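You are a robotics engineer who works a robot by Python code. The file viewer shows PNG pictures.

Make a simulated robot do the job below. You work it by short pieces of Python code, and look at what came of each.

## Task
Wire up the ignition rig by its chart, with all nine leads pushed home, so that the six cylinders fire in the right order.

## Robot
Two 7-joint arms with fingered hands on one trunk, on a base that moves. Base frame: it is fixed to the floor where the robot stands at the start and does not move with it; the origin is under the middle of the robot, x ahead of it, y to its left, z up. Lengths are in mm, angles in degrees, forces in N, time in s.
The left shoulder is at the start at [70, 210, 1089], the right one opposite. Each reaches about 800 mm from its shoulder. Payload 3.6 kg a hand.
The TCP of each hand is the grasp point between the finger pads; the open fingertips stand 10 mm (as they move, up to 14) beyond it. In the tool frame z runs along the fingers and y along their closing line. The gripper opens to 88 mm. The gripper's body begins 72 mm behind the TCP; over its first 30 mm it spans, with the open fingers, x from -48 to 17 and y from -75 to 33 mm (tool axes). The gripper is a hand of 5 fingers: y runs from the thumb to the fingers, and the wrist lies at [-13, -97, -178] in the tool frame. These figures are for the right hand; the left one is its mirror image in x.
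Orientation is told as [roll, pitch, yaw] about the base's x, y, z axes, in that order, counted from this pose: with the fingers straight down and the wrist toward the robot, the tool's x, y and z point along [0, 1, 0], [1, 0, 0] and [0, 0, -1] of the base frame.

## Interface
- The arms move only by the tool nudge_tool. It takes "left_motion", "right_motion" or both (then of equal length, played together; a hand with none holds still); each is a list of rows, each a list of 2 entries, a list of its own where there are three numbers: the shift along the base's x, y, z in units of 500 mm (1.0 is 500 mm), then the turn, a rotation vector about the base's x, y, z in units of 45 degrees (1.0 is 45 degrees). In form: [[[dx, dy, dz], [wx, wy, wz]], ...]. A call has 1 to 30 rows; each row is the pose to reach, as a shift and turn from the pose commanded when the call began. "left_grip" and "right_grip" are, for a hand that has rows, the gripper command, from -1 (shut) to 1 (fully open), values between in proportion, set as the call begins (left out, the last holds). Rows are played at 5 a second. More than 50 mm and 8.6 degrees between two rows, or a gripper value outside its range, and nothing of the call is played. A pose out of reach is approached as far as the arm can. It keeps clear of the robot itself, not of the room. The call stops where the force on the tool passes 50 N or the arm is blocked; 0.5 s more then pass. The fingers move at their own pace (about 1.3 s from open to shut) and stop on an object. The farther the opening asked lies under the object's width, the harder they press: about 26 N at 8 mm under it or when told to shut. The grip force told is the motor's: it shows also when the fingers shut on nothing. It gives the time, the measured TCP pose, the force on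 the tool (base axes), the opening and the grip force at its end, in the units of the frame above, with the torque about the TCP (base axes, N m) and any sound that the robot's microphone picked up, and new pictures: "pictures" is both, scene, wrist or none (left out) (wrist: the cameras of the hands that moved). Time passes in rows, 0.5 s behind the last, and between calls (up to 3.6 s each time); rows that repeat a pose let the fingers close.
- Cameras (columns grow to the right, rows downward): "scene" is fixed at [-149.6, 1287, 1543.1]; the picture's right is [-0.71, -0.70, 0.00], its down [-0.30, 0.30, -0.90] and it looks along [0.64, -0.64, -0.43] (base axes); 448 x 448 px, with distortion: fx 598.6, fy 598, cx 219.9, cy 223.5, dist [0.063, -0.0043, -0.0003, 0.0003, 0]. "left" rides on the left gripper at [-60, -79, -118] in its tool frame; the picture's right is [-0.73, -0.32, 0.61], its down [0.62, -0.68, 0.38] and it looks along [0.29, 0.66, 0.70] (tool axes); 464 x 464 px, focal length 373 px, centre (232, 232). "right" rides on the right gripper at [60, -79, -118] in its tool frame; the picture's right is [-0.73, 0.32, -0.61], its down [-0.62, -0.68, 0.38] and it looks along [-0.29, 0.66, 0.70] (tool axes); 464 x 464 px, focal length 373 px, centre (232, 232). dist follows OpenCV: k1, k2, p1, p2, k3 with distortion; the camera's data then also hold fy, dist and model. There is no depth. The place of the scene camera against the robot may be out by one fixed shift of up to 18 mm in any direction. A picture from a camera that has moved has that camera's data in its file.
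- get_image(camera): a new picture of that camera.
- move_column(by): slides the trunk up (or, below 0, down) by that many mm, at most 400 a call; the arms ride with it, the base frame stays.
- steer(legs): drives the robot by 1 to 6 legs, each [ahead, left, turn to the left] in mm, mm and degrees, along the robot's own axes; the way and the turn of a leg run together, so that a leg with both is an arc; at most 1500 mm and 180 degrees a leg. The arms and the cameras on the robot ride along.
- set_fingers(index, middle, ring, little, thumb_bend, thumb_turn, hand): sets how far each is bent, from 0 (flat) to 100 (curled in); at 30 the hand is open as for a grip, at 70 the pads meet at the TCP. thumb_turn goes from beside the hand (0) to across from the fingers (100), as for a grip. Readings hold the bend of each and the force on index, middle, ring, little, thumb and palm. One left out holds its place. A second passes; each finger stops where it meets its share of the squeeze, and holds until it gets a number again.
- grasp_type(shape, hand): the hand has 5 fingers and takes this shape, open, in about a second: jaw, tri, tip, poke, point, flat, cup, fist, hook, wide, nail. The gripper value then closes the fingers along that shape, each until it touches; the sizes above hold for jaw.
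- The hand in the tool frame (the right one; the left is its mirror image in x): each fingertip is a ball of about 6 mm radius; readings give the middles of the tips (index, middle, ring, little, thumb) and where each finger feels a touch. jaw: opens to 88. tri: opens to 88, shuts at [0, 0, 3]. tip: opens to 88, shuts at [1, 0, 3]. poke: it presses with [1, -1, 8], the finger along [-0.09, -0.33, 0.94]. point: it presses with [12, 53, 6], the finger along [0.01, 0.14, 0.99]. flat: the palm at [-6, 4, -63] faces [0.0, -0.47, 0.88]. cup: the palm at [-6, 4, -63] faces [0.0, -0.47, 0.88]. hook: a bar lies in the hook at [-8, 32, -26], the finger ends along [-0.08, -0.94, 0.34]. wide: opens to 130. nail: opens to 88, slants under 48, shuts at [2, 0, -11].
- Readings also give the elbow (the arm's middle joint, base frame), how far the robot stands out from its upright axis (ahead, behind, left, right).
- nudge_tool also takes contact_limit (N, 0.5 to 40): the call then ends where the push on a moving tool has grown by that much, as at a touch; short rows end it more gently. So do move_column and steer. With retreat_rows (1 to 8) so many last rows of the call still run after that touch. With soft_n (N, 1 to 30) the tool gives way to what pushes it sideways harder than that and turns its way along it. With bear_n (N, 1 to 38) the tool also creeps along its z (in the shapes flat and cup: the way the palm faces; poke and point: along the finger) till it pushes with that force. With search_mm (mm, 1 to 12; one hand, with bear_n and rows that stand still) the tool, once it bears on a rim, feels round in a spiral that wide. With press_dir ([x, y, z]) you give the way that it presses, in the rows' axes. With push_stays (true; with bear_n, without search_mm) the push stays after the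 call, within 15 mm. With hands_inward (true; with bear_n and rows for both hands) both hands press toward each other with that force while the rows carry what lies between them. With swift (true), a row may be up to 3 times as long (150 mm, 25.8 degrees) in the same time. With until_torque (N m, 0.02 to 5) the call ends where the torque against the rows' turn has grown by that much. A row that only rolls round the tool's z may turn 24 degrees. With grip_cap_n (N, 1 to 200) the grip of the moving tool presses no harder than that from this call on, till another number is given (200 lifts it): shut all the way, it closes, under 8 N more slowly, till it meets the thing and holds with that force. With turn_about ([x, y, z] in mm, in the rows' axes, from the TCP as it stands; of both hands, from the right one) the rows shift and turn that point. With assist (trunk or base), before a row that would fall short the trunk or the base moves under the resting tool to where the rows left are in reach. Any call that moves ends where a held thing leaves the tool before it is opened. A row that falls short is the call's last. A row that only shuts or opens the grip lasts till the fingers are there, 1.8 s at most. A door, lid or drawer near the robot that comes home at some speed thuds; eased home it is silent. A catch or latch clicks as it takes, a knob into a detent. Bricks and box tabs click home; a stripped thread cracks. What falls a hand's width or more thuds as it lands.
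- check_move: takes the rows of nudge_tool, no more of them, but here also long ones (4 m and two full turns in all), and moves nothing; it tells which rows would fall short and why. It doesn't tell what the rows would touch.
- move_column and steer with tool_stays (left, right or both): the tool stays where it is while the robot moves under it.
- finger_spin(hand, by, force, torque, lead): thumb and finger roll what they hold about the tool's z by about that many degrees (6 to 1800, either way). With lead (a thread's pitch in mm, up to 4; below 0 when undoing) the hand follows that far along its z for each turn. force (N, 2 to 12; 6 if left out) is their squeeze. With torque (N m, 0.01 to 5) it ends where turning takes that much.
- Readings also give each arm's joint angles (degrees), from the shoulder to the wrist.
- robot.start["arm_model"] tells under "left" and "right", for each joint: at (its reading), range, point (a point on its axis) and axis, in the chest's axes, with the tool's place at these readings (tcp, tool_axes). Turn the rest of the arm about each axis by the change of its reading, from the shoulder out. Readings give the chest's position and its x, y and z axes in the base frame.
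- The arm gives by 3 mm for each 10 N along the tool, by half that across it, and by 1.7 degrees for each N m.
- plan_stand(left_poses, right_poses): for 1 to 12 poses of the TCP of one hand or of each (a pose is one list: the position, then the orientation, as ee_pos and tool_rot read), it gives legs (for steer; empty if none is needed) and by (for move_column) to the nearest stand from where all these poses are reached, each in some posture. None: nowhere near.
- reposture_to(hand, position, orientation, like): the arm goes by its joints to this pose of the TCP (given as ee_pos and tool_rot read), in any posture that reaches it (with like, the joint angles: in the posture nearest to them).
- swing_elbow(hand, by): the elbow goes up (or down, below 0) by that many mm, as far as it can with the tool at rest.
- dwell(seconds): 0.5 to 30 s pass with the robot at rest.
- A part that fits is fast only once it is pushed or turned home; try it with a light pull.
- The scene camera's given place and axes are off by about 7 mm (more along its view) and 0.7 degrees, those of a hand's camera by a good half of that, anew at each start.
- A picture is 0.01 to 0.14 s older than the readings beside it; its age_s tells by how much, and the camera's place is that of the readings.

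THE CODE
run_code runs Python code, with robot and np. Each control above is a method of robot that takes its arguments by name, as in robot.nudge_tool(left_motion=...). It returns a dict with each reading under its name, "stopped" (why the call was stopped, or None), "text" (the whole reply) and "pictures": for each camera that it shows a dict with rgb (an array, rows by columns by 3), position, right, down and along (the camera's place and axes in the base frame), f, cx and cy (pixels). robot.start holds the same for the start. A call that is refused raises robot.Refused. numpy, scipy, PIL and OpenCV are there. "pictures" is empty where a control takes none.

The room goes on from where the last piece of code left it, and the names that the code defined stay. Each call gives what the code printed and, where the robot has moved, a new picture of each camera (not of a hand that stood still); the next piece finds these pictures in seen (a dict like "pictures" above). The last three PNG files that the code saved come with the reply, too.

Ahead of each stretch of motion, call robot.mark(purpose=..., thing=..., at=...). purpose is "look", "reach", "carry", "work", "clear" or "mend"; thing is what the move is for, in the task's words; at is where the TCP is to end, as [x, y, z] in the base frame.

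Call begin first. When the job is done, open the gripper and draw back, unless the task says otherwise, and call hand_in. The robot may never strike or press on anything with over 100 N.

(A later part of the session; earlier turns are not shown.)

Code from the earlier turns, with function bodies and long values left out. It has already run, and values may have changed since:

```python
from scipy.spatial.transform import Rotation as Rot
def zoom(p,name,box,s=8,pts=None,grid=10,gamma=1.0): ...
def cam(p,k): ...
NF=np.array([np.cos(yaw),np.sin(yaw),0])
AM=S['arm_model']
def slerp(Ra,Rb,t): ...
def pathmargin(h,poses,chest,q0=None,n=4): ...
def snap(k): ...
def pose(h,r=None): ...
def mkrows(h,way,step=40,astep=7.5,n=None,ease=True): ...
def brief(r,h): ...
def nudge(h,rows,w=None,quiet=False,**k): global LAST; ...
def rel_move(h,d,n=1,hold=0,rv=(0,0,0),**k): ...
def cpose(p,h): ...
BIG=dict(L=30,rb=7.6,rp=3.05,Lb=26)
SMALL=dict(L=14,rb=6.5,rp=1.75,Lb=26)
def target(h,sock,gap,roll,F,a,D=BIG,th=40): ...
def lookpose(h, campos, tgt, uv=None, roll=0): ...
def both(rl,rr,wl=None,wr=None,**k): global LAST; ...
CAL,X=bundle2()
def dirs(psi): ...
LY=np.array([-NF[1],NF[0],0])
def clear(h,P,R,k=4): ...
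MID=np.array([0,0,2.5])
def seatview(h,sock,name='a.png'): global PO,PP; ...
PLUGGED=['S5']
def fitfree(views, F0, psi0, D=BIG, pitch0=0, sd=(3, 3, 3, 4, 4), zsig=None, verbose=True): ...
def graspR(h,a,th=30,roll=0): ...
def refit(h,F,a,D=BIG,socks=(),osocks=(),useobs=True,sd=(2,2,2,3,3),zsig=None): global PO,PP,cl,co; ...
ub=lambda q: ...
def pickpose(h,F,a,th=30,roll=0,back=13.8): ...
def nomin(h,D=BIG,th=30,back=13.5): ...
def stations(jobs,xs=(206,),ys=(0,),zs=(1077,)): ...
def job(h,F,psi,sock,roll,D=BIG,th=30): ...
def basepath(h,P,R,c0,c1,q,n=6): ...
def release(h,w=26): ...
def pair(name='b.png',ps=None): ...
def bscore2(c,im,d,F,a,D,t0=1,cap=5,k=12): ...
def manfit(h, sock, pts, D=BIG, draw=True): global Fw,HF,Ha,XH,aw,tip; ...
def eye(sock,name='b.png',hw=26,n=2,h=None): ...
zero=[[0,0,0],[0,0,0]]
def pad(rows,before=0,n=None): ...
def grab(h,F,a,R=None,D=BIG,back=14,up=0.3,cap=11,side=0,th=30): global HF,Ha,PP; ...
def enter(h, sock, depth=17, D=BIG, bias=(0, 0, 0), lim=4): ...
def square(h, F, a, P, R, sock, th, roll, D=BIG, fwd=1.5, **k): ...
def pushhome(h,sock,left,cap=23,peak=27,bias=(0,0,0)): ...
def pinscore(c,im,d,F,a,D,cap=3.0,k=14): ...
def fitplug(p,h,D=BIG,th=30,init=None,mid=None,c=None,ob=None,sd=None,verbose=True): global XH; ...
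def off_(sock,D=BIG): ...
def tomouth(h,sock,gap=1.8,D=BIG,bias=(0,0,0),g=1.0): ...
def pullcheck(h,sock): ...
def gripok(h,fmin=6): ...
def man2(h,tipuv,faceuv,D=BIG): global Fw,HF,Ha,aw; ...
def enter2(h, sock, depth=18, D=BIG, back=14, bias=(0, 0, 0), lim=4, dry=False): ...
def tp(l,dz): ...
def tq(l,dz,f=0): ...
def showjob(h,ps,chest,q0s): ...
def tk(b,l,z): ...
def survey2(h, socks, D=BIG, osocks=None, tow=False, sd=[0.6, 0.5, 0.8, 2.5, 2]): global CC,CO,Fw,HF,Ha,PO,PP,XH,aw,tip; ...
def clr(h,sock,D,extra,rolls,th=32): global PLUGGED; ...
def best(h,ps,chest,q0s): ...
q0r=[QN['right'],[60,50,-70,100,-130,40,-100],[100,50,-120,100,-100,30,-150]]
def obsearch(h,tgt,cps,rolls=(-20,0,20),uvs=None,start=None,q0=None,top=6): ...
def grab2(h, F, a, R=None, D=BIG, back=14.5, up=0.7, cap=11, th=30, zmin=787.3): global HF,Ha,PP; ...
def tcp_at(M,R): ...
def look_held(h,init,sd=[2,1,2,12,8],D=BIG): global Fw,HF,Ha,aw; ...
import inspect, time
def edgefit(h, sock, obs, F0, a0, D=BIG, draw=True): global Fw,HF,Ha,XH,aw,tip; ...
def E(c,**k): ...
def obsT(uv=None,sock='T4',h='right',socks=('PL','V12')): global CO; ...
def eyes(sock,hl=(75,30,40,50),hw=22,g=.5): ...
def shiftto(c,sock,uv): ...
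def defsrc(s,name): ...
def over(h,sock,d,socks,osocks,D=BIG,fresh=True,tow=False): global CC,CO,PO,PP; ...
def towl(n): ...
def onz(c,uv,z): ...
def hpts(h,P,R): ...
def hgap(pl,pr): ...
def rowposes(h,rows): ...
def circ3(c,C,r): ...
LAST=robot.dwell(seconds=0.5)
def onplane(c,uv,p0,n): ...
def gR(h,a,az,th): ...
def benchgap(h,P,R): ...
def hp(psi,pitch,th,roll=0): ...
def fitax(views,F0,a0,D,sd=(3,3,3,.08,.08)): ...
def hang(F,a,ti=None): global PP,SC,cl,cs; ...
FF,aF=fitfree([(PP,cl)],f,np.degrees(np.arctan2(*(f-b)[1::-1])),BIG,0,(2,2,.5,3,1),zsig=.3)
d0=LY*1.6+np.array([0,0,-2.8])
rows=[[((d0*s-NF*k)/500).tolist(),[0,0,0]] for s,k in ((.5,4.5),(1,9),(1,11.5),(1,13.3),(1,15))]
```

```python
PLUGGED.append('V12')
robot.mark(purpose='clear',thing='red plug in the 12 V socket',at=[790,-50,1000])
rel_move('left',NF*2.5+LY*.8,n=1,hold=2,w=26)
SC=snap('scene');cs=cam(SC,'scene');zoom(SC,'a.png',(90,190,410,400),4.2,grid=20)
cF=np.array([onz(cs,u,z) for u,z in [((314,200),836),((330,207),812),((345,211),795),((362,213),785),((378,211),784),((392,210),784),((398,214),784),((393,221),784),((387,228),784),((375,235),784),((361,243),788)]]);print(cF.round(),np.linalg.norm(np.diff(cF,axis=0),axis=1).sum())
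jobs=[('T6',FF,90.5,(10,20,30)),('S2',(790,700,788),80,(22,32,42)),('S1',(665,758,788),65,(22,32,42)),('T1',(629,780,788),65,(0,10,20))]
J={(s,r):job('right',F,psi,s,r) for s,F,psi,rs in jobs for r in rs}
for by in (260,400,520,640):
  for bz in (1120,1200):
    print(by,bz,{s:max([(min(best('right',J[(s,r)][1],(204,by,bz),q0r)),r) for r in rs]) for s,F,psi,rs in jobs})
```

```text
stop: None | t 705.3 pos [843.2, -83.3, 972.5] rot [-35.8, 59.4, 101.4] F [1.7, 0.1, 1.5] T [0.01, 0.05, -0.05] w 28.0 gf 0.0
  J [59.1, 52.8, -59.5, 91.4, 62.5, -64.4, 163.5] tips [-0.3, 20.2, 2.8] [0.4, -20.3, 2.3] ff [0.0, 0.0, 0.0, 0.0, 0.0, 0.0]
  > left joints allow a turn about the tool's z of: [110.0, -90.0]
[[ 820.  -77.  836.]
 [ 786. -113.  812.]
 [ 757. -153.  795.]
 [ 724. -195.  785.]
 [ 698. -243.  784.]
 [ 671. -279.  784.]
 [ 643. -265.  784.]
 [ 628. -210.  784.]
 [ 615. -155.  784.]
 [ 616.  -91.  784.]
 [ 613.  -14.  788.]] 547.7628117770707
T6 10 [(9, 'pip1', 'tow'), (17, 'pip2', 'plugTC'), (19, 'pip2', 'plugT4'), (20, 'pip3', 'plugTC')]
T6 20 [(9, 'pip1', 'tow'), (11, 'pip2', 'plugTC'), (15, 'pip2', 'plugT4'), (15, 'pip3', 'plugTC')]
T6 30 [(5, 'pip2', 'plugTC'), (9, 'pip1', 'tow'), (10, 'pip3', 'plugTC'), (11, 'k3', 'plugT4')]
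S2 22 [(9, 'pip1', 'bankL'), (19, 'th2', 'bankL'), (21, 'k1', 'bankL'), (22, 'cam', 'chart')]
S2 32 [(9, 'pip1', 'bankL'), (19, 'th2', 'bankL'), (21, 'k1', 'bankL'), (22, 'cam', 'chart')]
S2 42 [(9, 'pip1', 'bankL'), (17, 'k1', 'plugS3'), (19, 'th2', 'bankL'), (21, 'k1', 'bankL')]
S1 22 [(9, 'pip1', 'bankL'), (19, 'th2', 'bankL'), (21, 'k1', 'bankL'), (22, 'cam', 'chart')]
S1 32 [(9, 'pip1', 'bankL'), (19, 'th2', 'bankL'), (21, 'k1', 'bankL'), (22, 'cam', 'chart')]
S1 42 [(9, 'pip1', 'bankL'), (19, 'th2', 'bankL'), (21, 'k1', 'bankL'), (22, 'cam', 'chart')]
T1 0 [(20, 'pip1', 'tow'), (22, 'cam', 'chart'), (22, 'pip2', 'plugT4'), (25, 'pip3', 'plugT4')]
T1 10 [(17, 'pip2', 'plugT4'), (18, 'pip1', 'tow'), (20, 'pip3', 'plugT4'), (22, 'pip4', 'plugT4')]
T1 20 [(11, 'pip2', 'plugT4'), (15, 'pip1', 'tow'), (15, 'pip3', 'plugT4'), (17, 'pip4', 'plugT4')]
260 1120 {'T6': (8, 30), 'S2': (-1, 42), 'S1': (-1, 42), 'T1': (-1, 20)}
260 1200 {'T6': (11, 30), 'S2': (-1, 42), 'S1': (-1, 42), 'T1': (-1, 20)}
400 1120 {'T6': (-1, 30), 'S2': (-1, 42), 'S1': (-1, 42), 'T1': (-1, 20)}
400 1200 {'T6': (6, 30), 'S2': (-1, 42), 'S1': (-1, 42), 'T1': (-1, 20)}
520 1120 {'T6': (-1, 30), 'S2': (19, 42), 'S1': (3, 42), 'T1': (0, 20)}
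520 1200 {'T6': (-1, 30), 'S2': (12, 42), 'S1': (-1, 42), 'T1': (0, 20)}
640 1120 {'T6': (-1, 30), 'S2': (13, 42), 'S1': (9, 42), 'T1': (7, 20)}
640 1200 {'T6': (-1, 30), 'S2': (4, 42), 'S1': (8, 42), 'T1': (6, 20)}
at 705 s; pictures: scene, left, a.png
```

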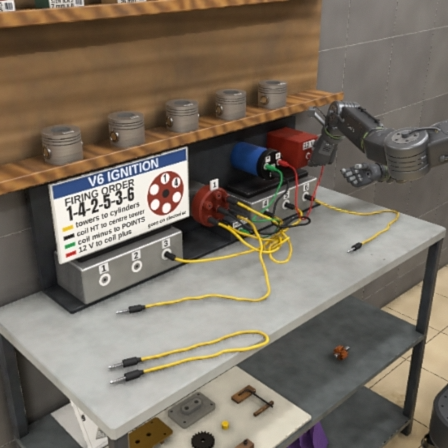

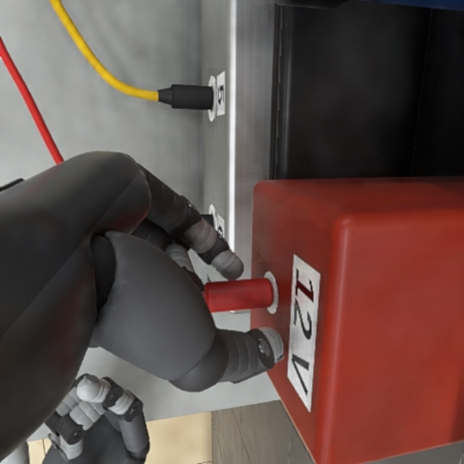

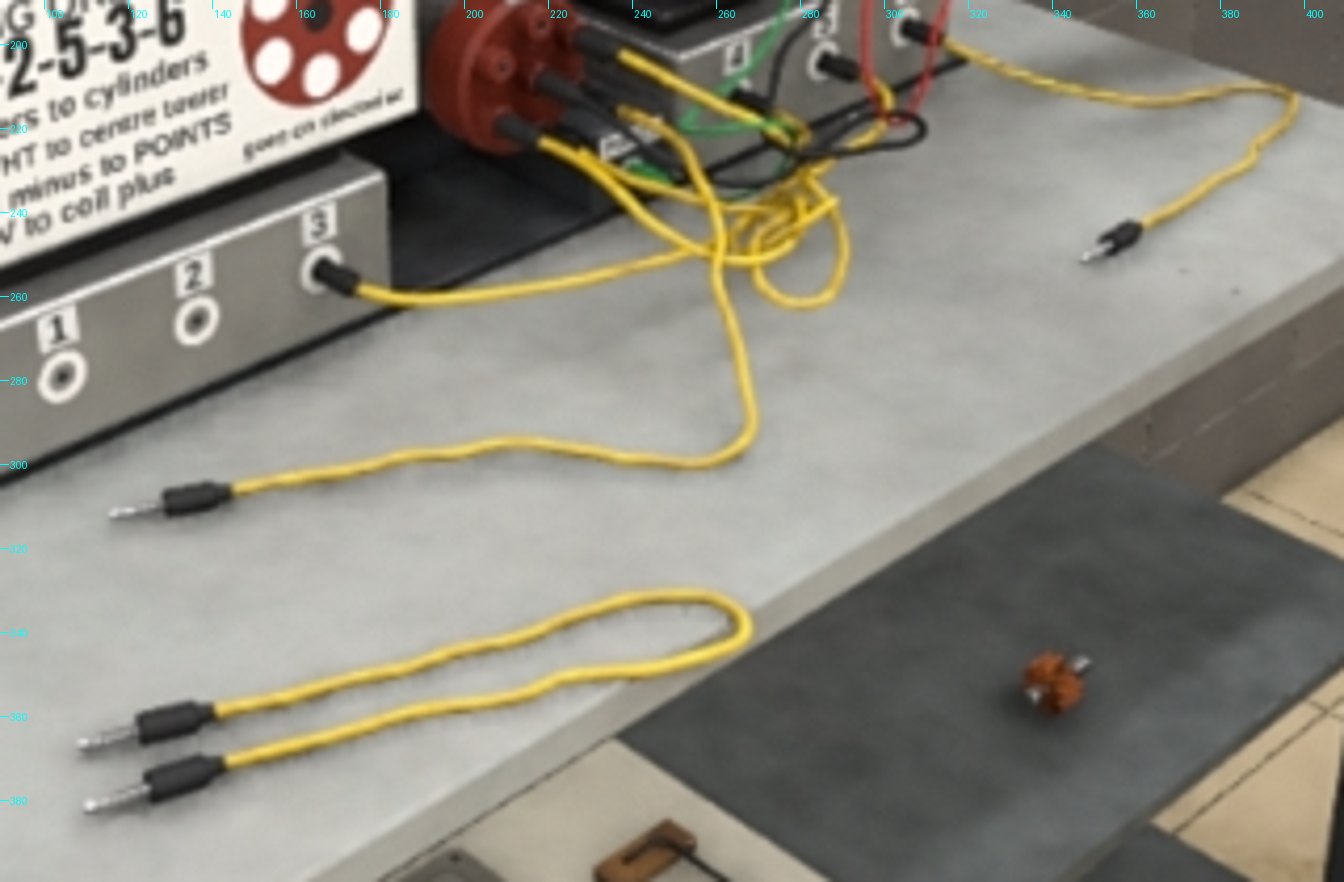

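```python
def inchest(ps,b):
    T=Rot.from_rotvec([0,0,-np.radians(b[2])]).as_matrix();c=np.array([b[0],b[1],b[3]],float);return [(T@(P-c),T@R) for P,R in ps]
def job2(h,F,psi,sock,roll,th=30):
    Pk,Rk=pickpose(h,np.array(F,float),dirs(psi)[0],th);Pt,Rt=target(h,sock,12,roll,*nomin(h,BIG,th),BIG,th);return [(Pk,Rk),(Pt,Rt),(Pt+NF*45,Rt)]
t0=time.time()
for th,roll in ((30,22),(40,22),(40,0),(40,-20)):
    ps=job2('right',FF,90.5,'T6',roll,th);print(th,roll,clear('right',*ps[-1],2));out=[]
    for by in (140,220,300):
      for hd in (-15,0,15):
        for bz in (1150,1230,1310):
            out.append((min(best('right',inchest(ps,(200,by,hd,bz)),(0,0,0),q0r[:2])),by,hd,bz))
    print(sorted(out)[::-1][:6],time.time()-t0)
```

```text
30 22 [(9, 'pip1', 'tow'), (10, 'pip2', 'plugTC')]
[(10, 300, 15, 1310), (8, 300, 15, 1230), (8, 300, 0, 1310), (8, 300, 0, 1230), (7, 300, 15, 1150), (7, 220, 15, 1230)] 15.404862403869629
40 22 [(6, 'pip2', 'plugTC'), (9, 'pip3', 'plugTC')]
[(9, 300, 15, 1310), (8, 300, 15, 1230), (8, 300, 0, 1230), (1, 220, 0, 1150), (0, 300, 0, 1150), (0, 140, 15, 1150)] 37.16622591018677
40 0 [(14, 'pip1', 'tow'), (18, 'pip4', 'plugTC')]
[(0, 300, 15, 1310), (0, 300, 15, 1230), (0, 300, 0, 1150), (-1, 300, 15, 1150), (-1, 300, 0, 1310), (-1, 300, 0, 1230)] 46.83308410644531
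40 -20 [(14, 'pip1', 'tow'), (26, 'pip2', 'tow')]
[(-1, 300, 15, 1310), (-1, 300, 15, 1230), (-1, 300, 15, 1150), (-1, 300, 0, 1310), (-1, 300, 0, 1230), (-1, 300, 0, 1150)] 55.524935245513916
at 705 s; pictures: none, as the robot has not moved
```

```python
print(np.array(AM['right']['range']).tolist())
def bestq(h,ps,seeds):
    o=[pathmargin(h,ps,np.zeros(3),q0=q0,n=3) for q0 in seeds];o=max(o,key=lambda o:min(m for m,q in o));return [(round(m),q.astype(int).tolist()) for m,q in o]
for th,roll in ((30,22),(25,22),(30,28)):
  ps=job2('right',FF,90.5,'T6',roll,th)
  for b in [(200,260,0,1200),(200,330,0,1200),(150,330,0,1200),(200,330,0,1280),(200,400,-10,1200)]:
    c=inchest(ps,b);print(th,roll,b,'pick',bestq('right',c[:1],q0r),'ins',bestq('right',c[1:],q0r))
```

```text
[[-66.0, 170.0], [-23.0, 147.0], [-147.0, 147.0], [2.0, 144.0], [-164.0, 164.0], [-81.0, 81.0], [-172.0, 172.0]]
30 22 (200, 260, 0, 1200) pick [(30, [3, 70, -42, 111, -134, 20, -126])] ins [(6, [94, -10, -120, 58, -99, 75, 0]), (5, [86, -15, -114, 36, -104, 76, -15])]
30 22 (200, 330, 0, 1200) pick [(35, [63, 80, -112, 103, -125, -1, -122])] ins [(9, [98, 3, -122, 73, -102, 72, 3]), (9, [92, -1, -118, 56, -103, 72, -9])]
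30 22 (150, 330, 0, 1200) pick [(16, [81, 70, -131, 95, -129, -5, -110])] ins [(8, [91, -1, -117, 54, -104, 73, -10]), (10, [82, -13, -107, 20, -109, 71, -31])]
30 22 (200, 330, 0, 1280) pick [(37, [41, 69, -97, 88, -127, -8, -124])] ins [(10, [84, 1, -119, 64, -113, 71, 3]), (12, [79, -4, -114, 45, -113, 69, -10])]
30 22 (200, 400, -10, 1200) pick [(-1, [21, 73, -54, 93, -86, 21, -172])] ins [(10, [95, 0, -119, 69, -106, 71, -6]), (11, [89, -5, -114, 50, -106, 70, -19])]
25 22 (200, 260, 0, 1200) pick [(23, [0, 67, -37, 114, -141, 27, -124])] ins [(5, [93, -10, -119, 54, -95, 76, -8]), (4, [85, -18, -111, 27, -102, 77, -25])]
25 22 (200, 330, 0, 1200) pick [(37, [14, 79, -56, 107, -122, 12, -135])] ins [(8, [97, 3, -121, 70, -98, 73, -5]), (8, [92, -2, -117, 52, -98, 73, -17])]
25 22 (150, 330, 0, 1200) pick [(41, [63, 74, -106, 98, -117, 6, -131])] ins [(7, [91, -3, -115, 49, -100, 74, -19]), (-1, [82, -15, -106, 14, -104, 73, -39])]
25 22 (200, 330, 0, 1280) pick [(36, [22, 69, -72, 92, -125, 3, -136])] ins [(10, [84, 1, -118, 61, -109, 71, -5]), (11, [79, -5, -112, 40, -109, 70, -19])]
25 22 (200, 400, -10, 1200) pick [(-1, [35, 70, -67, 94, -90, 21, -172])] ins [(10, [95, -1, -118, 65, -101, 71, -14]), (9, [88, -7, -113, 43, -102, 72, -28])]
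30 28 (200, 260, 0, 1200) pick [(30, [3, 70, -42, 111, -134, 20, -126])] ins [(9, [94, -5, -117, 63, -102, 72, 3]), (9, [88, -10, -112, 44, -103, 72, -11])]
30 28 (200, 330, 0, 1200) pick [(35, [63, 80, -112, 103, -125, -1, -122])] ins [(11, [96, 7, -119, 76, -105, 70, 4]), (12, [92, 3, -115, 61, -104, 69, -7])]
30 28 (150, 330, 0, 1200) pick [(16, [81, 70, -131, 95, -129, -5, -110])] ins [(11, [90, 3, -113, 58, -106, 70, -9]), (13, [85, -6, -107, 32, -105, 68, -26])]
30 28 (200, 330, 0, 1280) pick [(37, [41, 69, -97, 88, -127, -8, -124])] ins [(13, [83, 6, -115, 68, -116, 68, 4]), (16, [80, 1, -112, 51, -113, 65, -8])]
30 28 (200, 400, -10, 1200) pick [(-1, [21, 73, -54, 93, -86, 21, -172])] ins [(13, [93, 5, -114, 72, -108, 68, -6]), (14, [89, -2, -111, 53, -106, 67, -18])]
at 705 s; pictures: none, as the robot has not moved
```

```python
SH=np.array([0,682,65.]);chN=np.array(LAST['chest position'])+SH
cur=pose('left');Pw=cur[0]-cur[1][:,2]*50;out=[]
for cp in [(x,y,z) for x in (730,780) for y in (590,640) for z in (930,980)]:
    for roll in (-40,-20,0,20):
        Pq,Rq=lookpose('left',np.array(cp,float),X['T6']-NF*15,roll=roll)
        if np.degrees(Rot.from_matrix(Rq@cur[1].T).magnitude())>160: continue
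        o=pathmargin('left',[(cur[0]+SH,cur[1]),(Pw+SH,cur[1]),(Pq-[130,0,-40],Rq),(Pq,Rq)],chN,q0=np.array(LAST['left_joint angles']),n=5)
        out.append((round(min(o[2][0],o[3][0])),cp,roll,Pq.round().tolist(),round(np.degrees(Rot.from_matrix(Rq@cur[1].T).magnitude())),o[3][1].tolist(),clear('left',Pq,Rq,1)))
for o in sorted(out,key=lambda o:-o[0])[:10]: print(o)
```

```text
(23, (730, 590, 980), -40, [755.0, 451.0, 918.0], 74, [17.0, 19.0, -13.0, 65.0, 108.0, -58.0, 33.0], [(54, 'k3', 'plugS3')])
(19, (730, 590, 980), -20, [767.0, 459.0, 909.0], 87, [24.0, 17.0, -12.0, 54.0, 110.0, -62.0, 8.0], [(43, 'pip3', 'plugS3')])
(15, (730, 640, 980), -40, [747.0, 498.0, 921.0], 77, [20.0, 24.0, -13.0, 59.0, 116.0, -66.0, 28.0], [(69, 'k4', 'table')])
(14, (730, 590, 980), 0, [783.0, 466.0, 904.0], 102, [31.0, 17.0, -13.0, 42.0, 112.0, -67.0, -17.0], [(43, 'pip4', 'plugS3')])
(13, (730, 590, 930), -40, [758.0, 443.0, 891.0], 79, [24.0, 11.0, -7.0, 43.0, 115.0, -68.0, 14.0], [(30, 'k1', 'plugS3')])
(12, (780, 590, 980), -40, [782.0, 449.0, 917.0], 80, [34.0, 18.0, -21.0, 41.0, 114.0, -69.0, 23.0], [(30, 'k3', 'plugS3')])
(10, (730, 590, 980), 20, [799.0, 473.0, 906.0], 118, [39.0, 16.0, -13.0, 31.0, 112.0, -71.0, -40.0], [(25, 'k4', 'bankL')])
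(10, (730, 640, 980), -20, [760.0, 505.0, 912.0], 90, [28.0, 22.0, -15.0, 45.0, 118.0, -71.0, 2.0], [(69, 'k4', 'table')])
(4, (730, 590, 930), -20, [771.0, 450.0, 881.0], 91, [38.0, 9.0, 0.0, 16.0, 110.0, -77.0, -17.0], [(16, 'pip2', 'plugS3')])
(4, (730, 640, 930), -40, [750.0, 492.0, 891.0], 81, [28.0, 16.0, -10.0, 34.0, 120.0, -77.0, 11.0], [(31, 'wrist', 'table')])
at 705 s; pictures: none, as the robot has not moved
```

```python
PqL,RqL=lookpose('left',np.array([725,590,980.]),X['T6']-NF*15,roll=-45)
Pk,Rk=pickpose('right',FF,aF,30);PrT=Pk+[0,0,150]-SH
wl=[(Pw,cur[1]),(Pw+[-70,-15,5],slerp(cur[1],RqL,.3)),(PqL-[135,0,-40]-SH,RqL)];wr=[(np.array([690,-330,930.]),slerp(pose('right')[1],Rk,.35)),(PrT,Rk)]
n=max(len(mkrows('left',wl,astep=8)),len(mkrows('right',wr,step=45,astep=8)));rl=mkrows('left',wl,n=n);rr=mkrows('right',wr,n=n)
pl_,pr_=rowposes('left',rl),rowposes('right',rr);print(n,[round(hgap(a,b)) for a,b in zip(pl_,pr_)],np.degrees(Rot.from_matrix(Rk@pose('right')[1].T).magnitude()))
ch=np.array(LAST['chest position'])
o=pathmargin('left',[cur]+pl_,ch,q0=np.array(LAST['left_joint angles']),n=1);print([round(m) for m,q in o],o[-1][1])
o=pathmargin('right',[pose('right')]+pr_,ch,q0=np.array(LAST['right_joint angles']),n=1);print([round(m) for m,q in o],o[-1][1])
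print([clear('left',*p,1) for p in pl_[:6]])
ck=robot.check_move(left_motion=rl,right_motion=rr)['text'];print(ck[:700])
```

```text
14 [90, 144, 173, 205, 238, 269, 296, 319, 339, 355, 369, 382, 396, 402] 86.00164546764972
[11, 11, 10, 12, 18, 25, 28, 26, 25, 25, 26, 28, 31, 34, 33] [-13.  27.  -6. 107. 104. -48.  51.]
[25, 31, 39, 39, 38, 37, 34, 28, 21, 11, 0, 26, 23, 15, 10] [  39.   92.  -76.  115.  -84.   11. -162.]
[[(9, 'pip3', 'plugV12')], [(36, 'pip3', 'plugV12')], [(49, 'pip2', 'plugV12')], [(55, 'pip1', 'plugV12')], [(59, 'pip1', 'plugV12')], [(66, 'pip1', 'plugV12')]]
right hand would fall short: row 11, 12, 13, 14 (row 11: joint 3, 5 at its end (1 is at the shoulder); short by 21.0 mm and 3.0 degrees; another posture of the arm reaches the last pose; with assist the robot looks for a place from which the rows are in reach)
left fingertips at the last pose, as now bent (base frame): [[631.0, -238.0, 885.0], [608.0, -194.0, 881.0], [596.0, -192.0, 874.0], [589.0, -188.0, 865.0], [601.0, -230.0, 910.0]]
right fingertips at the last pose, as now bent (base frame): [[631.0, -672.0, 874.0], [607.0, -700.0, 907.0], [606.0, -716.0, 906.0], [605.0, -727.0, 906.0], [590.0, -673.0, 874.0]]
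at 705 s; pictures: scene
```

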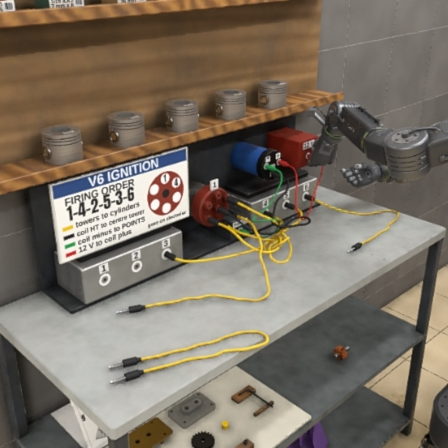

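```python
R0r=pose('right')[1]
def hr(psi,pitch,th,roll=0):
    a=np.array([np.cos(np.radians(psi))*np.cos(np.radians(pitch)),np.sin(np.radians(psi))*np.cos(np.radians(pitch)),np.sin(np.radians(pitch))]);return graspR('right',a,th,roll)
print(R0r.round(2),Rk.round(2))
V={'a':[(np.array([690,-300,940.]),slerp(R0r,Rk,.7)),(np.array([640,-450,910.]),Rk),(PrT,Rk)],
   'b':[(np.array([680,-300,940.]),hr(60,10,30,20)),(np.array([630,-480,910.]),hr(75,-10,30,0)),(PrT,Rk)],
   'c':[(np.array([680,-300,940.]),hr(70,10,30,0)),(np.array([630,-480,910.]),hr(85,0,30,-20)),(PrT,Rk)],
   'd':[(np.array([680,-330,940.]),hr(70,20,30,30)),(np.array([630,-500,910.]),hr(85,0,30,20)),(PrT,Rk)]}
for k,w in V.items():
    rr=mkrows('right',w,step=45,astep=8);o=pathmargin('right',[pose('right')]+rowposes('right',rr),ch,q0=np.array(LAST['right_joint angles']),n=1)
    print(k,len(rr),[round(m) for m,q in o],o[-1][1],robot.check_move(right_motion=rr)['text'].split('\n')[0][:150])
```

```text
[[ 0.52  0.84 -0.17]
 [-0.25  0.34  0.9 ]
 [ 0.82 -0.43  0.39]] [[-0.01  1.   -0.  ]
 [ 0.87  0.01  0.5 ]
 [ 0.5   0.   -0.87]]
a 18 [25, 27, 32, 37, 42, 45, 38, 32, 28, 24, 20, 16, 14, 14, 14, 17, 21, 26, 10] [  15.   92.  -52.  115.  -83.   10. -162.] every row is in reach
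b 19 [25, 28, 33, 32, 25, 15, 11, 12, 15, 20, 17, 14, 11, 9, 6, 5, 7, 13, 23, 10] [  24.   92.  -61.  115.  -84.   11. -162.] every row is in reach
c 21 [25, 28, 32, 33, 29, 17, 9, 5, 4, 5, 5, 3, 0, -1, -1, -1, 1, 10, 13, 18, 23, 10] [ -37.   74.   12.  115.  -95.   29. -162.] right hand would fall short: row 13, 14, 15, 16, 17, 18, 19, 20, 21 (row 13: joint 3, 5 at its end (1 is at the shoulder); short by 42.0 mm and 7.0 de
d 16 [25, 29, 35, 42, 46, 41, 38, 33, 27, 24, 22, 20, 20, 20, 22, 26, 10] [  36.   92.  -73.  115.  -84.   11. -162.] every row is in reach
at 705 s; pictures: scene
```

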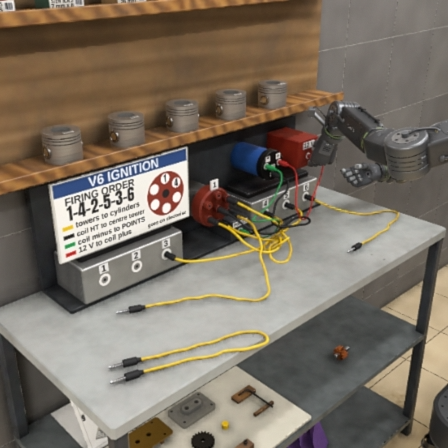

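```python
PrT=Pk+[0,0,110]-SH
wr=[(np.array([680,-330,935.]),hr(70,20,30,30)),(np.array([630,-500,890.]),hr(85,0,30,18)),(PrT,Rk)]
n=max(len(mkrows('left',wl,astep=8)),len(mkrows('right',wr,step=45,astep=8)));rl=mkrows('left',wl,n=n);rr=mkrows('right',wr,n=n)
pl_,pr_=rowposes('left',rl),rowposes('right',rr);g=min(hgap(a,b) for a,b in zip(pl_,pr_));print(n,g)
ck=robot.check_move(left_motion=rl,right_motion=rr)['text'];print(ck[:100])
if ck.startswith('every') and g>40:
    robot.mark(purpose='clear',thing='red plug in the 12 V socket',at=wl[-1][0].round().tolist())
    both(rl,rr,wr=30)
    PP=snap('left');PO=snap('right');pair('b.png')
    if LAST['stopped'] is None:
        robot.mark(purpose='reach',thing='free plug of lead 6',at=Pk.round().tolist())
        LAST=robot.move_column(by=65);print(LAST['stopped'],LAST['chest position'],LAST['left_ee_pos'],LAST['right_ee_pos'])
        LAST=robot.steer(legs=[[0,682,0]]);print(LAST['text'])
```

```text
17 75.88865306000102
every row is in reach
left fingertips at the last pose, as now bent (base frame): [[631.0, -238.0, 8
stop: None | t 710.7 pos [615.9, -233.0, 897.9] rot [-112.2, 40.1, -11.9] F [0.2, 0.3, 0.0] T [0.02, -0.01, 0.02] w 26.7 gf 0.0
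  J [-4.0, 48.8, -29.6, 107.1, 134.6, -27.1, 33.6] tips [0.4, 19.3, 3.1] [-1.3, -20.2, 1.4] ff [0.0, 0.0, 0.1, 0.0, 0.0, 0.1]
  > left joints allow a turn about the tool's z of: [90.0, -100.0]
  > right joints allow a turn about the tool's z of: [0.0, 0.0]
stop: None | t 710.7 pos [609.8, -676.5, 834.8] rot [29.8, 0.3, 0.5] F [0.6, 0.2, -0.2] T [0.02, 0.0, 0.02] w 29.0 gf 0.0
  J [48.4, 87.5, -90.1, 109.9, -78.9, 7.2, -169.4] tips [0.2, 22.0, 3.2] [0.2, -21.0, 3.2] ff [0.0, 0.0, 0.0, 0.0, 0.0, 0.0]
  > left joints allow a turn about the tool's z of: [90.0, -100.0]
  > right joints allow a turn about the tool's z of: [0.0, 0.0]
None [203.3, -345.3, 1261.4] [615.7, -232.5, 961.6] [611.2, -675.2, 899.2]
time_s: 715.6
left_ee_pos: [609.7, 442.0, 961.1]
left_tool_rot: [-112.5, 40.1, -11.4]
left_wrist_force: [0.2, -0.4, 0.6]
left_wrist_torque: [-0.01, 0.02, -0.03]
left_gripper_width: 26.7
left_gripper_force: 0.1
left_shape: tip
left_bend: [57.0, 93.0, 95.0, 96.0, 57.0, 100.0]
left_finger forces: [0.0, 0.1, 0.1, 0.0, 0.0, 0.0]
left_fingertips: [[0.4, 19.3, 3.1], [6.5, -2.6, -40.1], [21.3, -6.3, -46.0], [31.2, -6.5, -51.7], [-0.6, -19.6, 1.9]]
left_joint angles: [-4.1, 49.0, -29.4, 107.5, 134.3, -27.0, 34.2]
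left_elbow: [271.0, 754.6, 1048.0]
right_ee_pos: [609.3, -1.7, 900.8]
right_tool_rot: [29.8, 0.1, 1.2]
right_wrist_force: [0.8, 0.3, 0.9]
right_wrist_torque: [-0.02, 0.0, -0.02]
right_gripper_width: 29.0
right_gripper_force: 0.0
right_shape: tip
right_bend: [56.0, 93.0, 95.0, 96.0, 57.0, 100.0]
right_finger forces: [0.1, 0.0, 0.1, 0.0, 0.1, 0.0]
right_fingertips: [[0.2, 22.0, 3.2], [-6.2, -4.0, -40.2], [-20.5, -5.9, -46.7], [-31.0, -6.1, -51.8], [0.2, -21.0, 3.2]]
right_joint angles: [46.7, 87.7, -88.3, 110.2, -77.4, 7.0, -170.8]
right_elbow: [303.2, -194.0, 1235.3]
trunk travel left (down, up): [-798.0, 142.0]
robot x, y, heading: [201.1, 320.0, 0.7]
stands out: [450.0, 267.0, 514.0, 574.0]
chest position: [197.9, 324.5, 1262.6]
chest axes: [[0.9999, 0.0148, -0.0014], [-0.0148, 0.9999, -0.0022], [0.0014, 0.0022, 1.0]]
at 716 s; pictures: scene, right, left, b.png
```

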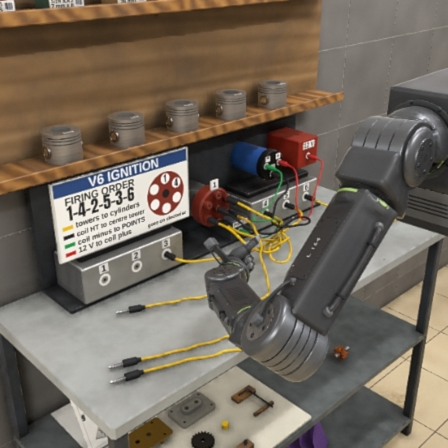

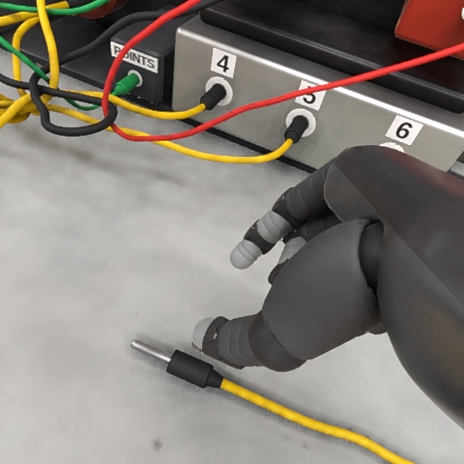

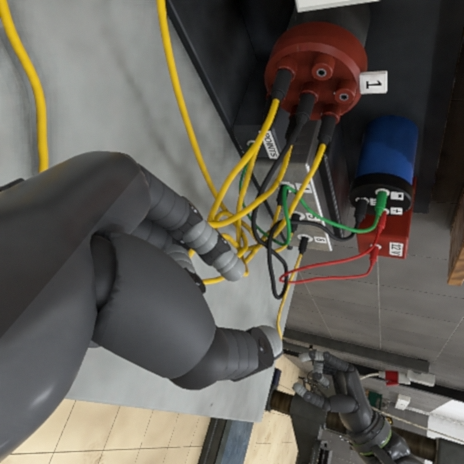

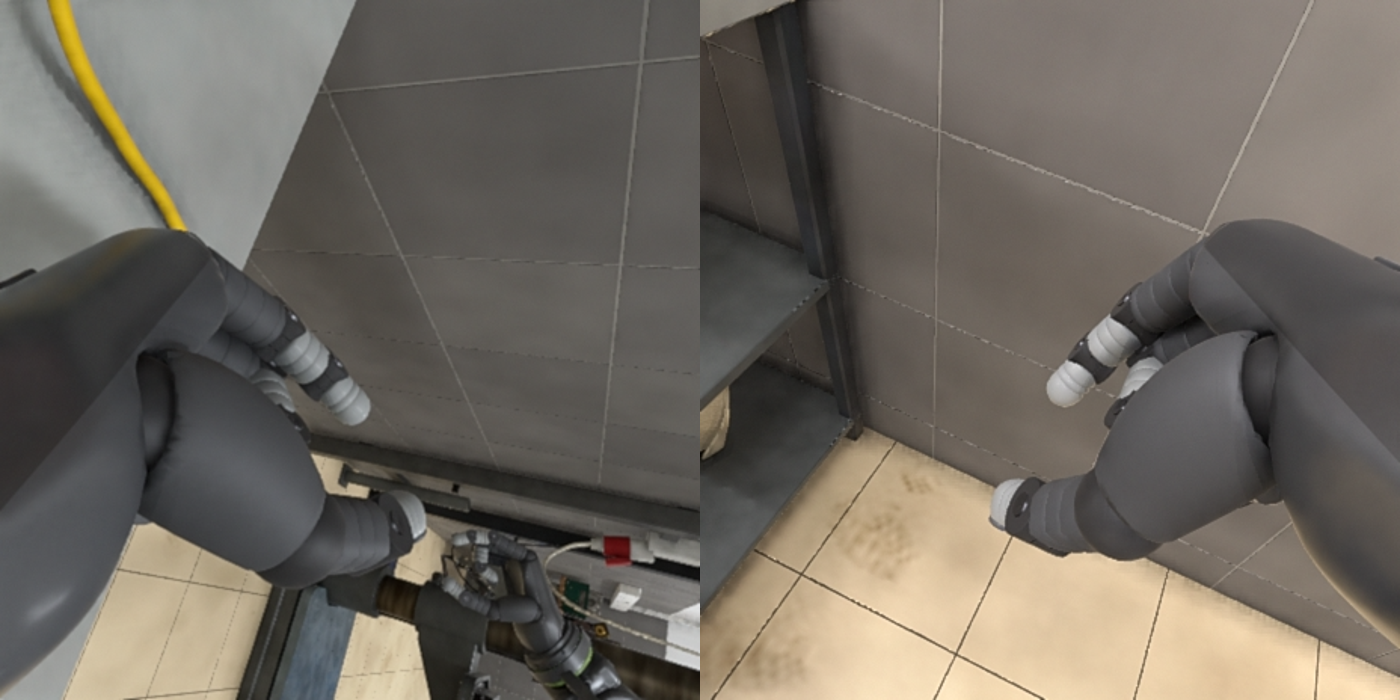

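```python
PP=snap('right');cl=cam(PP,'right');f=onz(cl,(171,360),788.2);b=onz(cl,(207,376),788.2);print(f,b)
FF,aF=fitfree([(PP,cl)],f,np.degrees(np.arctan2(*(f-b)[1::-1])),BIG,0,(3,3,.5,3,1),zsig=.3)
Pk,Rk=pickpose('right',FF,aF,30,back=14.8);off=pose('right')[0]-cpose(PP,'right')[0]
rr=mkrows('right',[(Pk+off+[0,0,22],Rk)],n=5);rl=mkrows('left',[(PqL,RqL)],n=5)
ck=robot.check_move(left_motion=rl,right_motion=rr)['text'];print(ck[:300])
if ck.startswith('every'):
    both(rl,rr,wr=32)
    FF,aF=refit('right',FF,aF,BIG,useobs=False,zsig=.3);PO=snap('left');pair('b.png')
```

```text
[611.48549492  21.75462101 788.2       ] [611.6810977   -4.21057418 788.2       ]
plug at [611.9  21.6 788.2  87.7  -0.4] score 124.0
every row is in reach
left fingertips at the last pose, as now bent (base frame): [[763.0, 440.0, 911.0], [740.0, 483.0, 908.0], [729.0, 486.0, 898.0], [721.0, 489.0, 890.0], [735.0, 448.0, 937.0]]
right fingertips at the last pose, as now bent (base frame): [[631.0, 5.0, 812.0], [605.0, -22.0, 845.
stop: None | t 718.0 pos [750.0, 446.1, 921.9] rot [-112.6, 40.1, -12.5] F [0.0, -0.1, -0.8] T [0.0, -0.02, -0.03] w 26.7 gf 0.0
  J [22.9, 31.3, -35.0, 66.9, 132.6, -46.2, 31.0] tips [0.4, 19.3, 3.1] [0.9, -20.4, 2.3] ff [0.0, 0.1, 0.0, 0.0, 0.0, 0.1]
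  > left joints allow a turn about the tool's z of: [60.0, -60.0]
  > right joints allow a turn about the tool's z of: [0.0, 0.0]
stop: None | t 718.0 pos [609.2, 5.4, 814.8] rot [30.0, -0.4, -2.3] F [0.5, 0.4, 0.7] T [0.01, 0.02, -0.04] w 30.7 gf 0.0
  J [13.6, 74.9, -60.9, 99.4, -123.3, 2.5, -132.0] tips [0.8, 22.3, 3.1] [-0.1, -22.0, 3.1] ff [0.1, 0.0, 0.0, 0.0, 0.0, 0.0]
  > left joints allow a turn about the tool's z of: [60.0, -60.0]
  > right joints allow a turn about the tool's z of: [0.0, 0.0]
plug at [609.9  21.9 788.1  89.6  -0.6] score 120.7
body centre in tool [-9.7 -0.3 23.8] axis [ 0.86 -0.03  0.51]
at 718 s; pictures: scene, right, left, a.png, b.png
```

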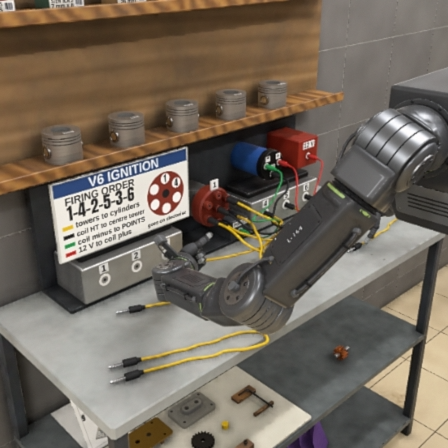

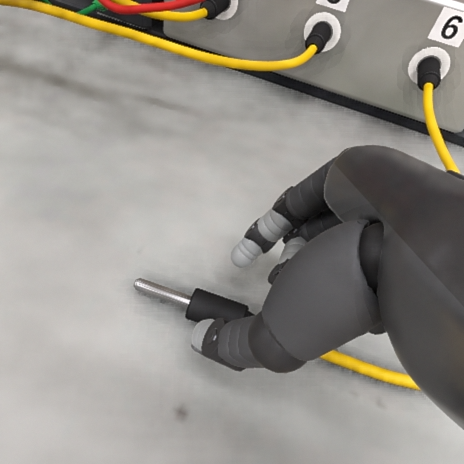

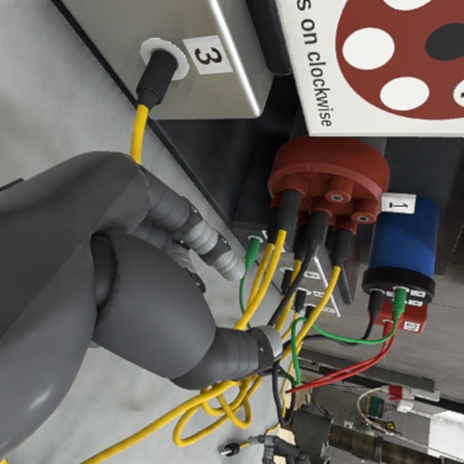

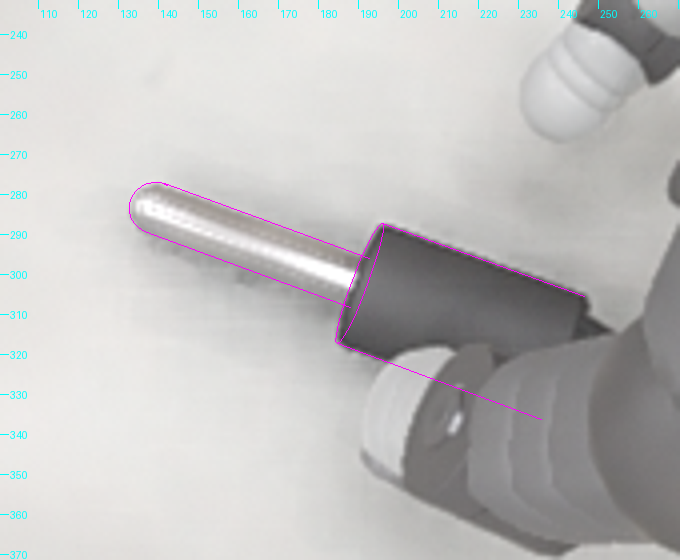

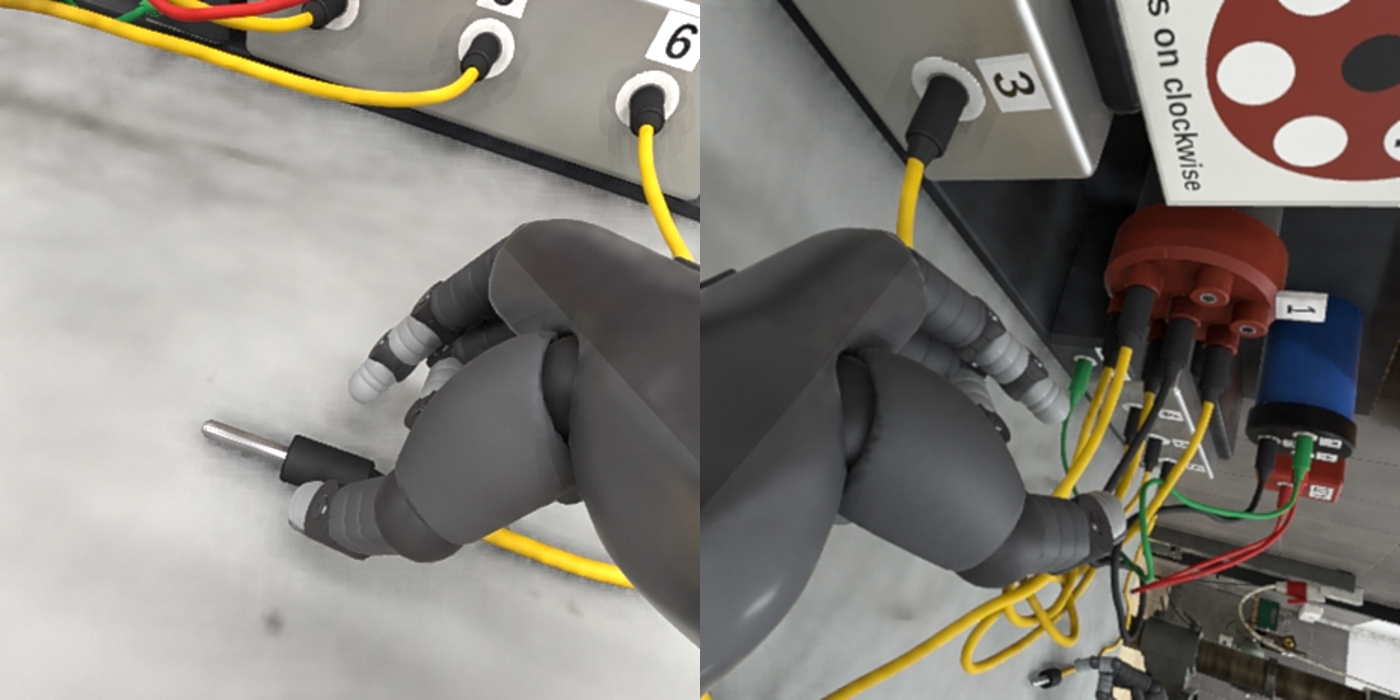

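```python
grab2('right',FF,aF,back=14.8,up=0.7)
```

```text
down: True [609.7, 5.3, 789.2] [-0.3, 0.3, 0.9] ['right_touch: [-, -, -, -, [-5.6, -23.8, 9.7]]']
stop: None | t 721.8 pos [610.4, 6.2, 790.2] rot [29.4, 0.4, -0.5] F [-0.2, 0.3, -0.3] T [0.02, 0.0, 0.0] w 10.4 gf 5.3
  J [28.9, 72.5, -80.5, 94.0, -120.0, -1.9, -133.9] tips [0.4, 11.1, 3.7] [-1.3, -11.6, 2.6] ff [4.3, 0.0, 0.1, 0.1, 4.5, 0.1]
  > right_touch: [[-0.2, 7.0, 3.7], -, -, -, [1.3, -8.4, 3.4]]
  > right joints allow a turn about the tool's z of: [0.0, 0.0]
plug fit [behind,dy,dn,tilt,yaw] [15.4 -2.2  1.1 29.1 -2.9] score [111.8]
at 722 s; pictures: scene, right, a.png
```

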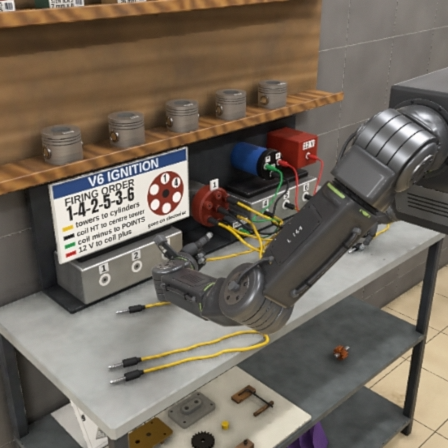

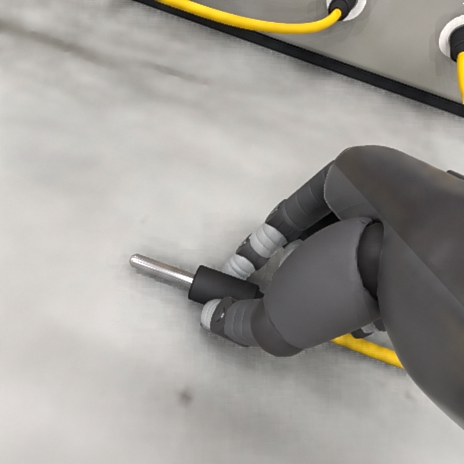

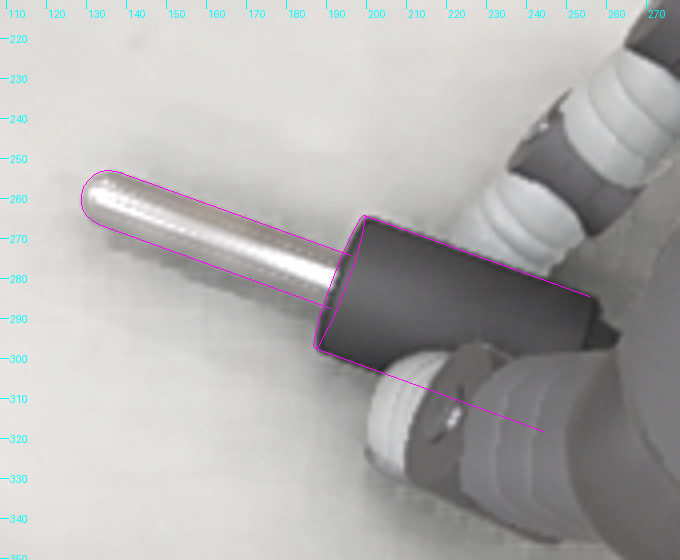

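```python
LAST=robot.dwell(seconds=0.5);brief(LAST,'right')
cur=pose('right');ch=np.array(LAST['chest position']);qn=np.array(LAST['right_joint angles'])
Pt,Rt=target('right','T6',14,24,*nomin('right',BIG,30,15.4),BIG,30)
V={'a':[(cur[0]+[0,8,60],hr(88,3,30,5)),(np.array([615,130,1000.]),hr(75,15,30,20)),(np.array([640,300,1040.]),hr(55,10,30,30))],
   'b':[(cur[0]+[0,15,60],hr(85,0,30,10)),(np.array([615,140,990.]),hr(65,5,30,30)),(np.array([640,300,1030.]),hr(45,5,30,35))],
   'c':[(cur[0]+[0,25,60],hr(80,0,30,0)),(np.array([615,150,990.]),hr(60,10,30,10)),(np.array([640,300,1030.]),hr(45,10,30,25))]}
for k,w in V.items():
    rr=mkrows('right',w,step=40,astep=7.5);ps=rowposes('right',rr);o=pathmargin('right',[cur]+ps+[(np.array([740,315,960.]),hr(15,0,30,28)),(Pt,Rt),(Pt+NF*45,Rt)],ch,q0=qn,n=2)
    print(k,len(rr),[round(m) for m,q in o],o[len(rr)][1],o[-1][1],round(min(hgap(pose('left'),p) for p in ps+[(Pt,Rt)])),robot.check_move(right_motion=rr)['text'].split('\n')[0][:150])
```

```text
stop: None | t 722.3 pos [610.4, 6.2, 790.2] rot [29.4, 0.4, -0.5] F [-0.5, 1.7, -0.7] T [0.0, 0.03, 0.0] w 10.5 gf 4.8
  J [28.9, 72.5, -80.5, 94.0, -120.0, -1.9, -133.9] tips [0.4, 11.1, 3.7] [-1.3, -11.6, 2.6] ff [4.4, 0.1, 0.1, 0.2, 4.4, 0.0]
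  > right_touch: [[0.4, 6.3, 2.7], -, -, -, [1.0, -7.8, 3.1]]
a 12 [40, 42, 29, 27, 30, 25, 20, 16, 13, 11, 12, 14, 16, 15, 11, 12] [  85.   44.  -99.  128. -130.   61.  -32.] [  82.   -3. -114.   49. -111.   69.   -9.] 100 every row is in reach
b 12 [40, 42, 39, 33, 28, 24, 20, 17, 14, 13, 14, 16, 18, 15, 11, 12] [  92.   40. -106.  126. -124.   62.  -20.] [  82.   -3. -114.   49. -111.   69.   -9.] 100 every row is in reach
c 12 [40, 35, 27, 22, 19, 13, 9, 5, 3, 4, 6, 10, 13, 15, 11, 12] [  95.   36. -112.  131. -139.   68.   -8.] [  82.   -3. -114.   49. -111.   69.   -9.] 100 every row is in reach
at 722 s; pictures: scene
```

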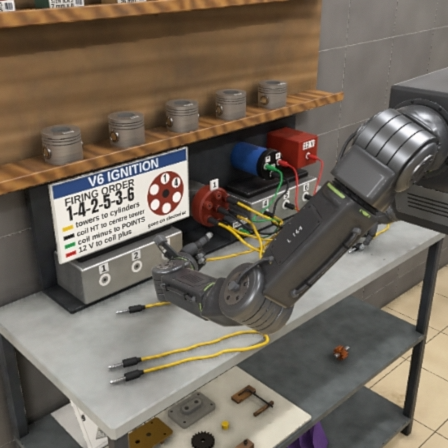

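```python
rel_move('right',[0,0,-.5],n=1,hold=2,w=0,grip_cap_n=12)
```

```text
stop: None | t 723.0 pos [610.4, 6.2, 790.2] rot [29.4, 0.4, -0.5] F [0.8, 0.0, 0.6] T [-0.01, -0.02, 0.0] w 8.8 gf 5.6
  J [28.9, 72.5, -80.5, 94.0, -120.0, -1.9, -133.9] tips [0.4, 11.3, 4.3] [-1.3, -11.6, 2.6] ff [4.8, 0.1, 0.1, 0.0, 4.7, 0.0]
  > right_touch: [[0.4, 6.6, 3.9], -, -, -, [1.4, -7.3, 3.0]]
  > right joints allow a turn about the tool's z of: [0.0, 0.0]
at 723 s; pictures: scene
```

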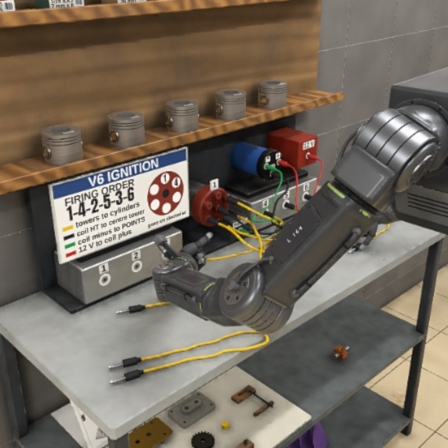

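```python
robot.mark(purpose='mend',thing='pinch on the free plug of lead 6',at=[610,6,789])
rel_move('right',[0,0,0],n=1,hold=1,w=22,quiet=True)
PP=snap('right');FF,aF=refit('right',FF,aF,BIG,useobs=False,zsig=.3);P,R=cpose(PP,'right');print(P,LAST['right_ee_pos'],LAST['right_wrist_force'])
d=FF-aF*14.8-R@(MID+[0,-.6,0])-P;d[2]=-1.0;print(d)
rel_move('right',d,n=1,hold=4,w=0,grip_cap_n=11)
PP=snap('right');HF,Ha=fitplug(PP,'right',BIG,th=30,init=[15,-.6,0,30,0],sd=[1.5,.8,1.5,3,4])
```

```text
plug at [607.3  22.5 788.2  92.2  -0.6] score 126.5
body centre in tool [ 1.6 -3.2  3.2] axis [ 0.86 -0.05  0.5 ]
[610.98315453   5.9544322  790.33386327] [610.4, 6.2, 790.2] [-0.4, 1.1, -0.1]
[-2.53454859  0.47267903 -1.        ]
stop: None | t 727.0 pos [608.6, 6.8, 790.5] rot [29.5, 0.4, -0.6] F [-0.6, 0.5, 2.2] T [0.03, 0.01, 0.03] w 11.9 gf 5.3
  J [27.2, 72.5, -78.7, 94.2, -119.9, -1.8, -134.5] tips [1.4, 12.1, 3.0] [1.2, -11.1, 1.9] ff [5.0, 0.1, 0.0, 0.1, 6.2, 0.0]
  > right_touch: [[0.5, 8.4, 4.0], -, -, -, [0.7, -8.4, 3.3]]
  > right joints allow a turn about the tool's z of: [0.0, 0.0]
plug fit [behind,dy,dn,tilt,yaw] [15.  -1.6  0.1 31.6 -1.6] score [117.2]
at 727 s; pictures: scene, right, a.png
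```

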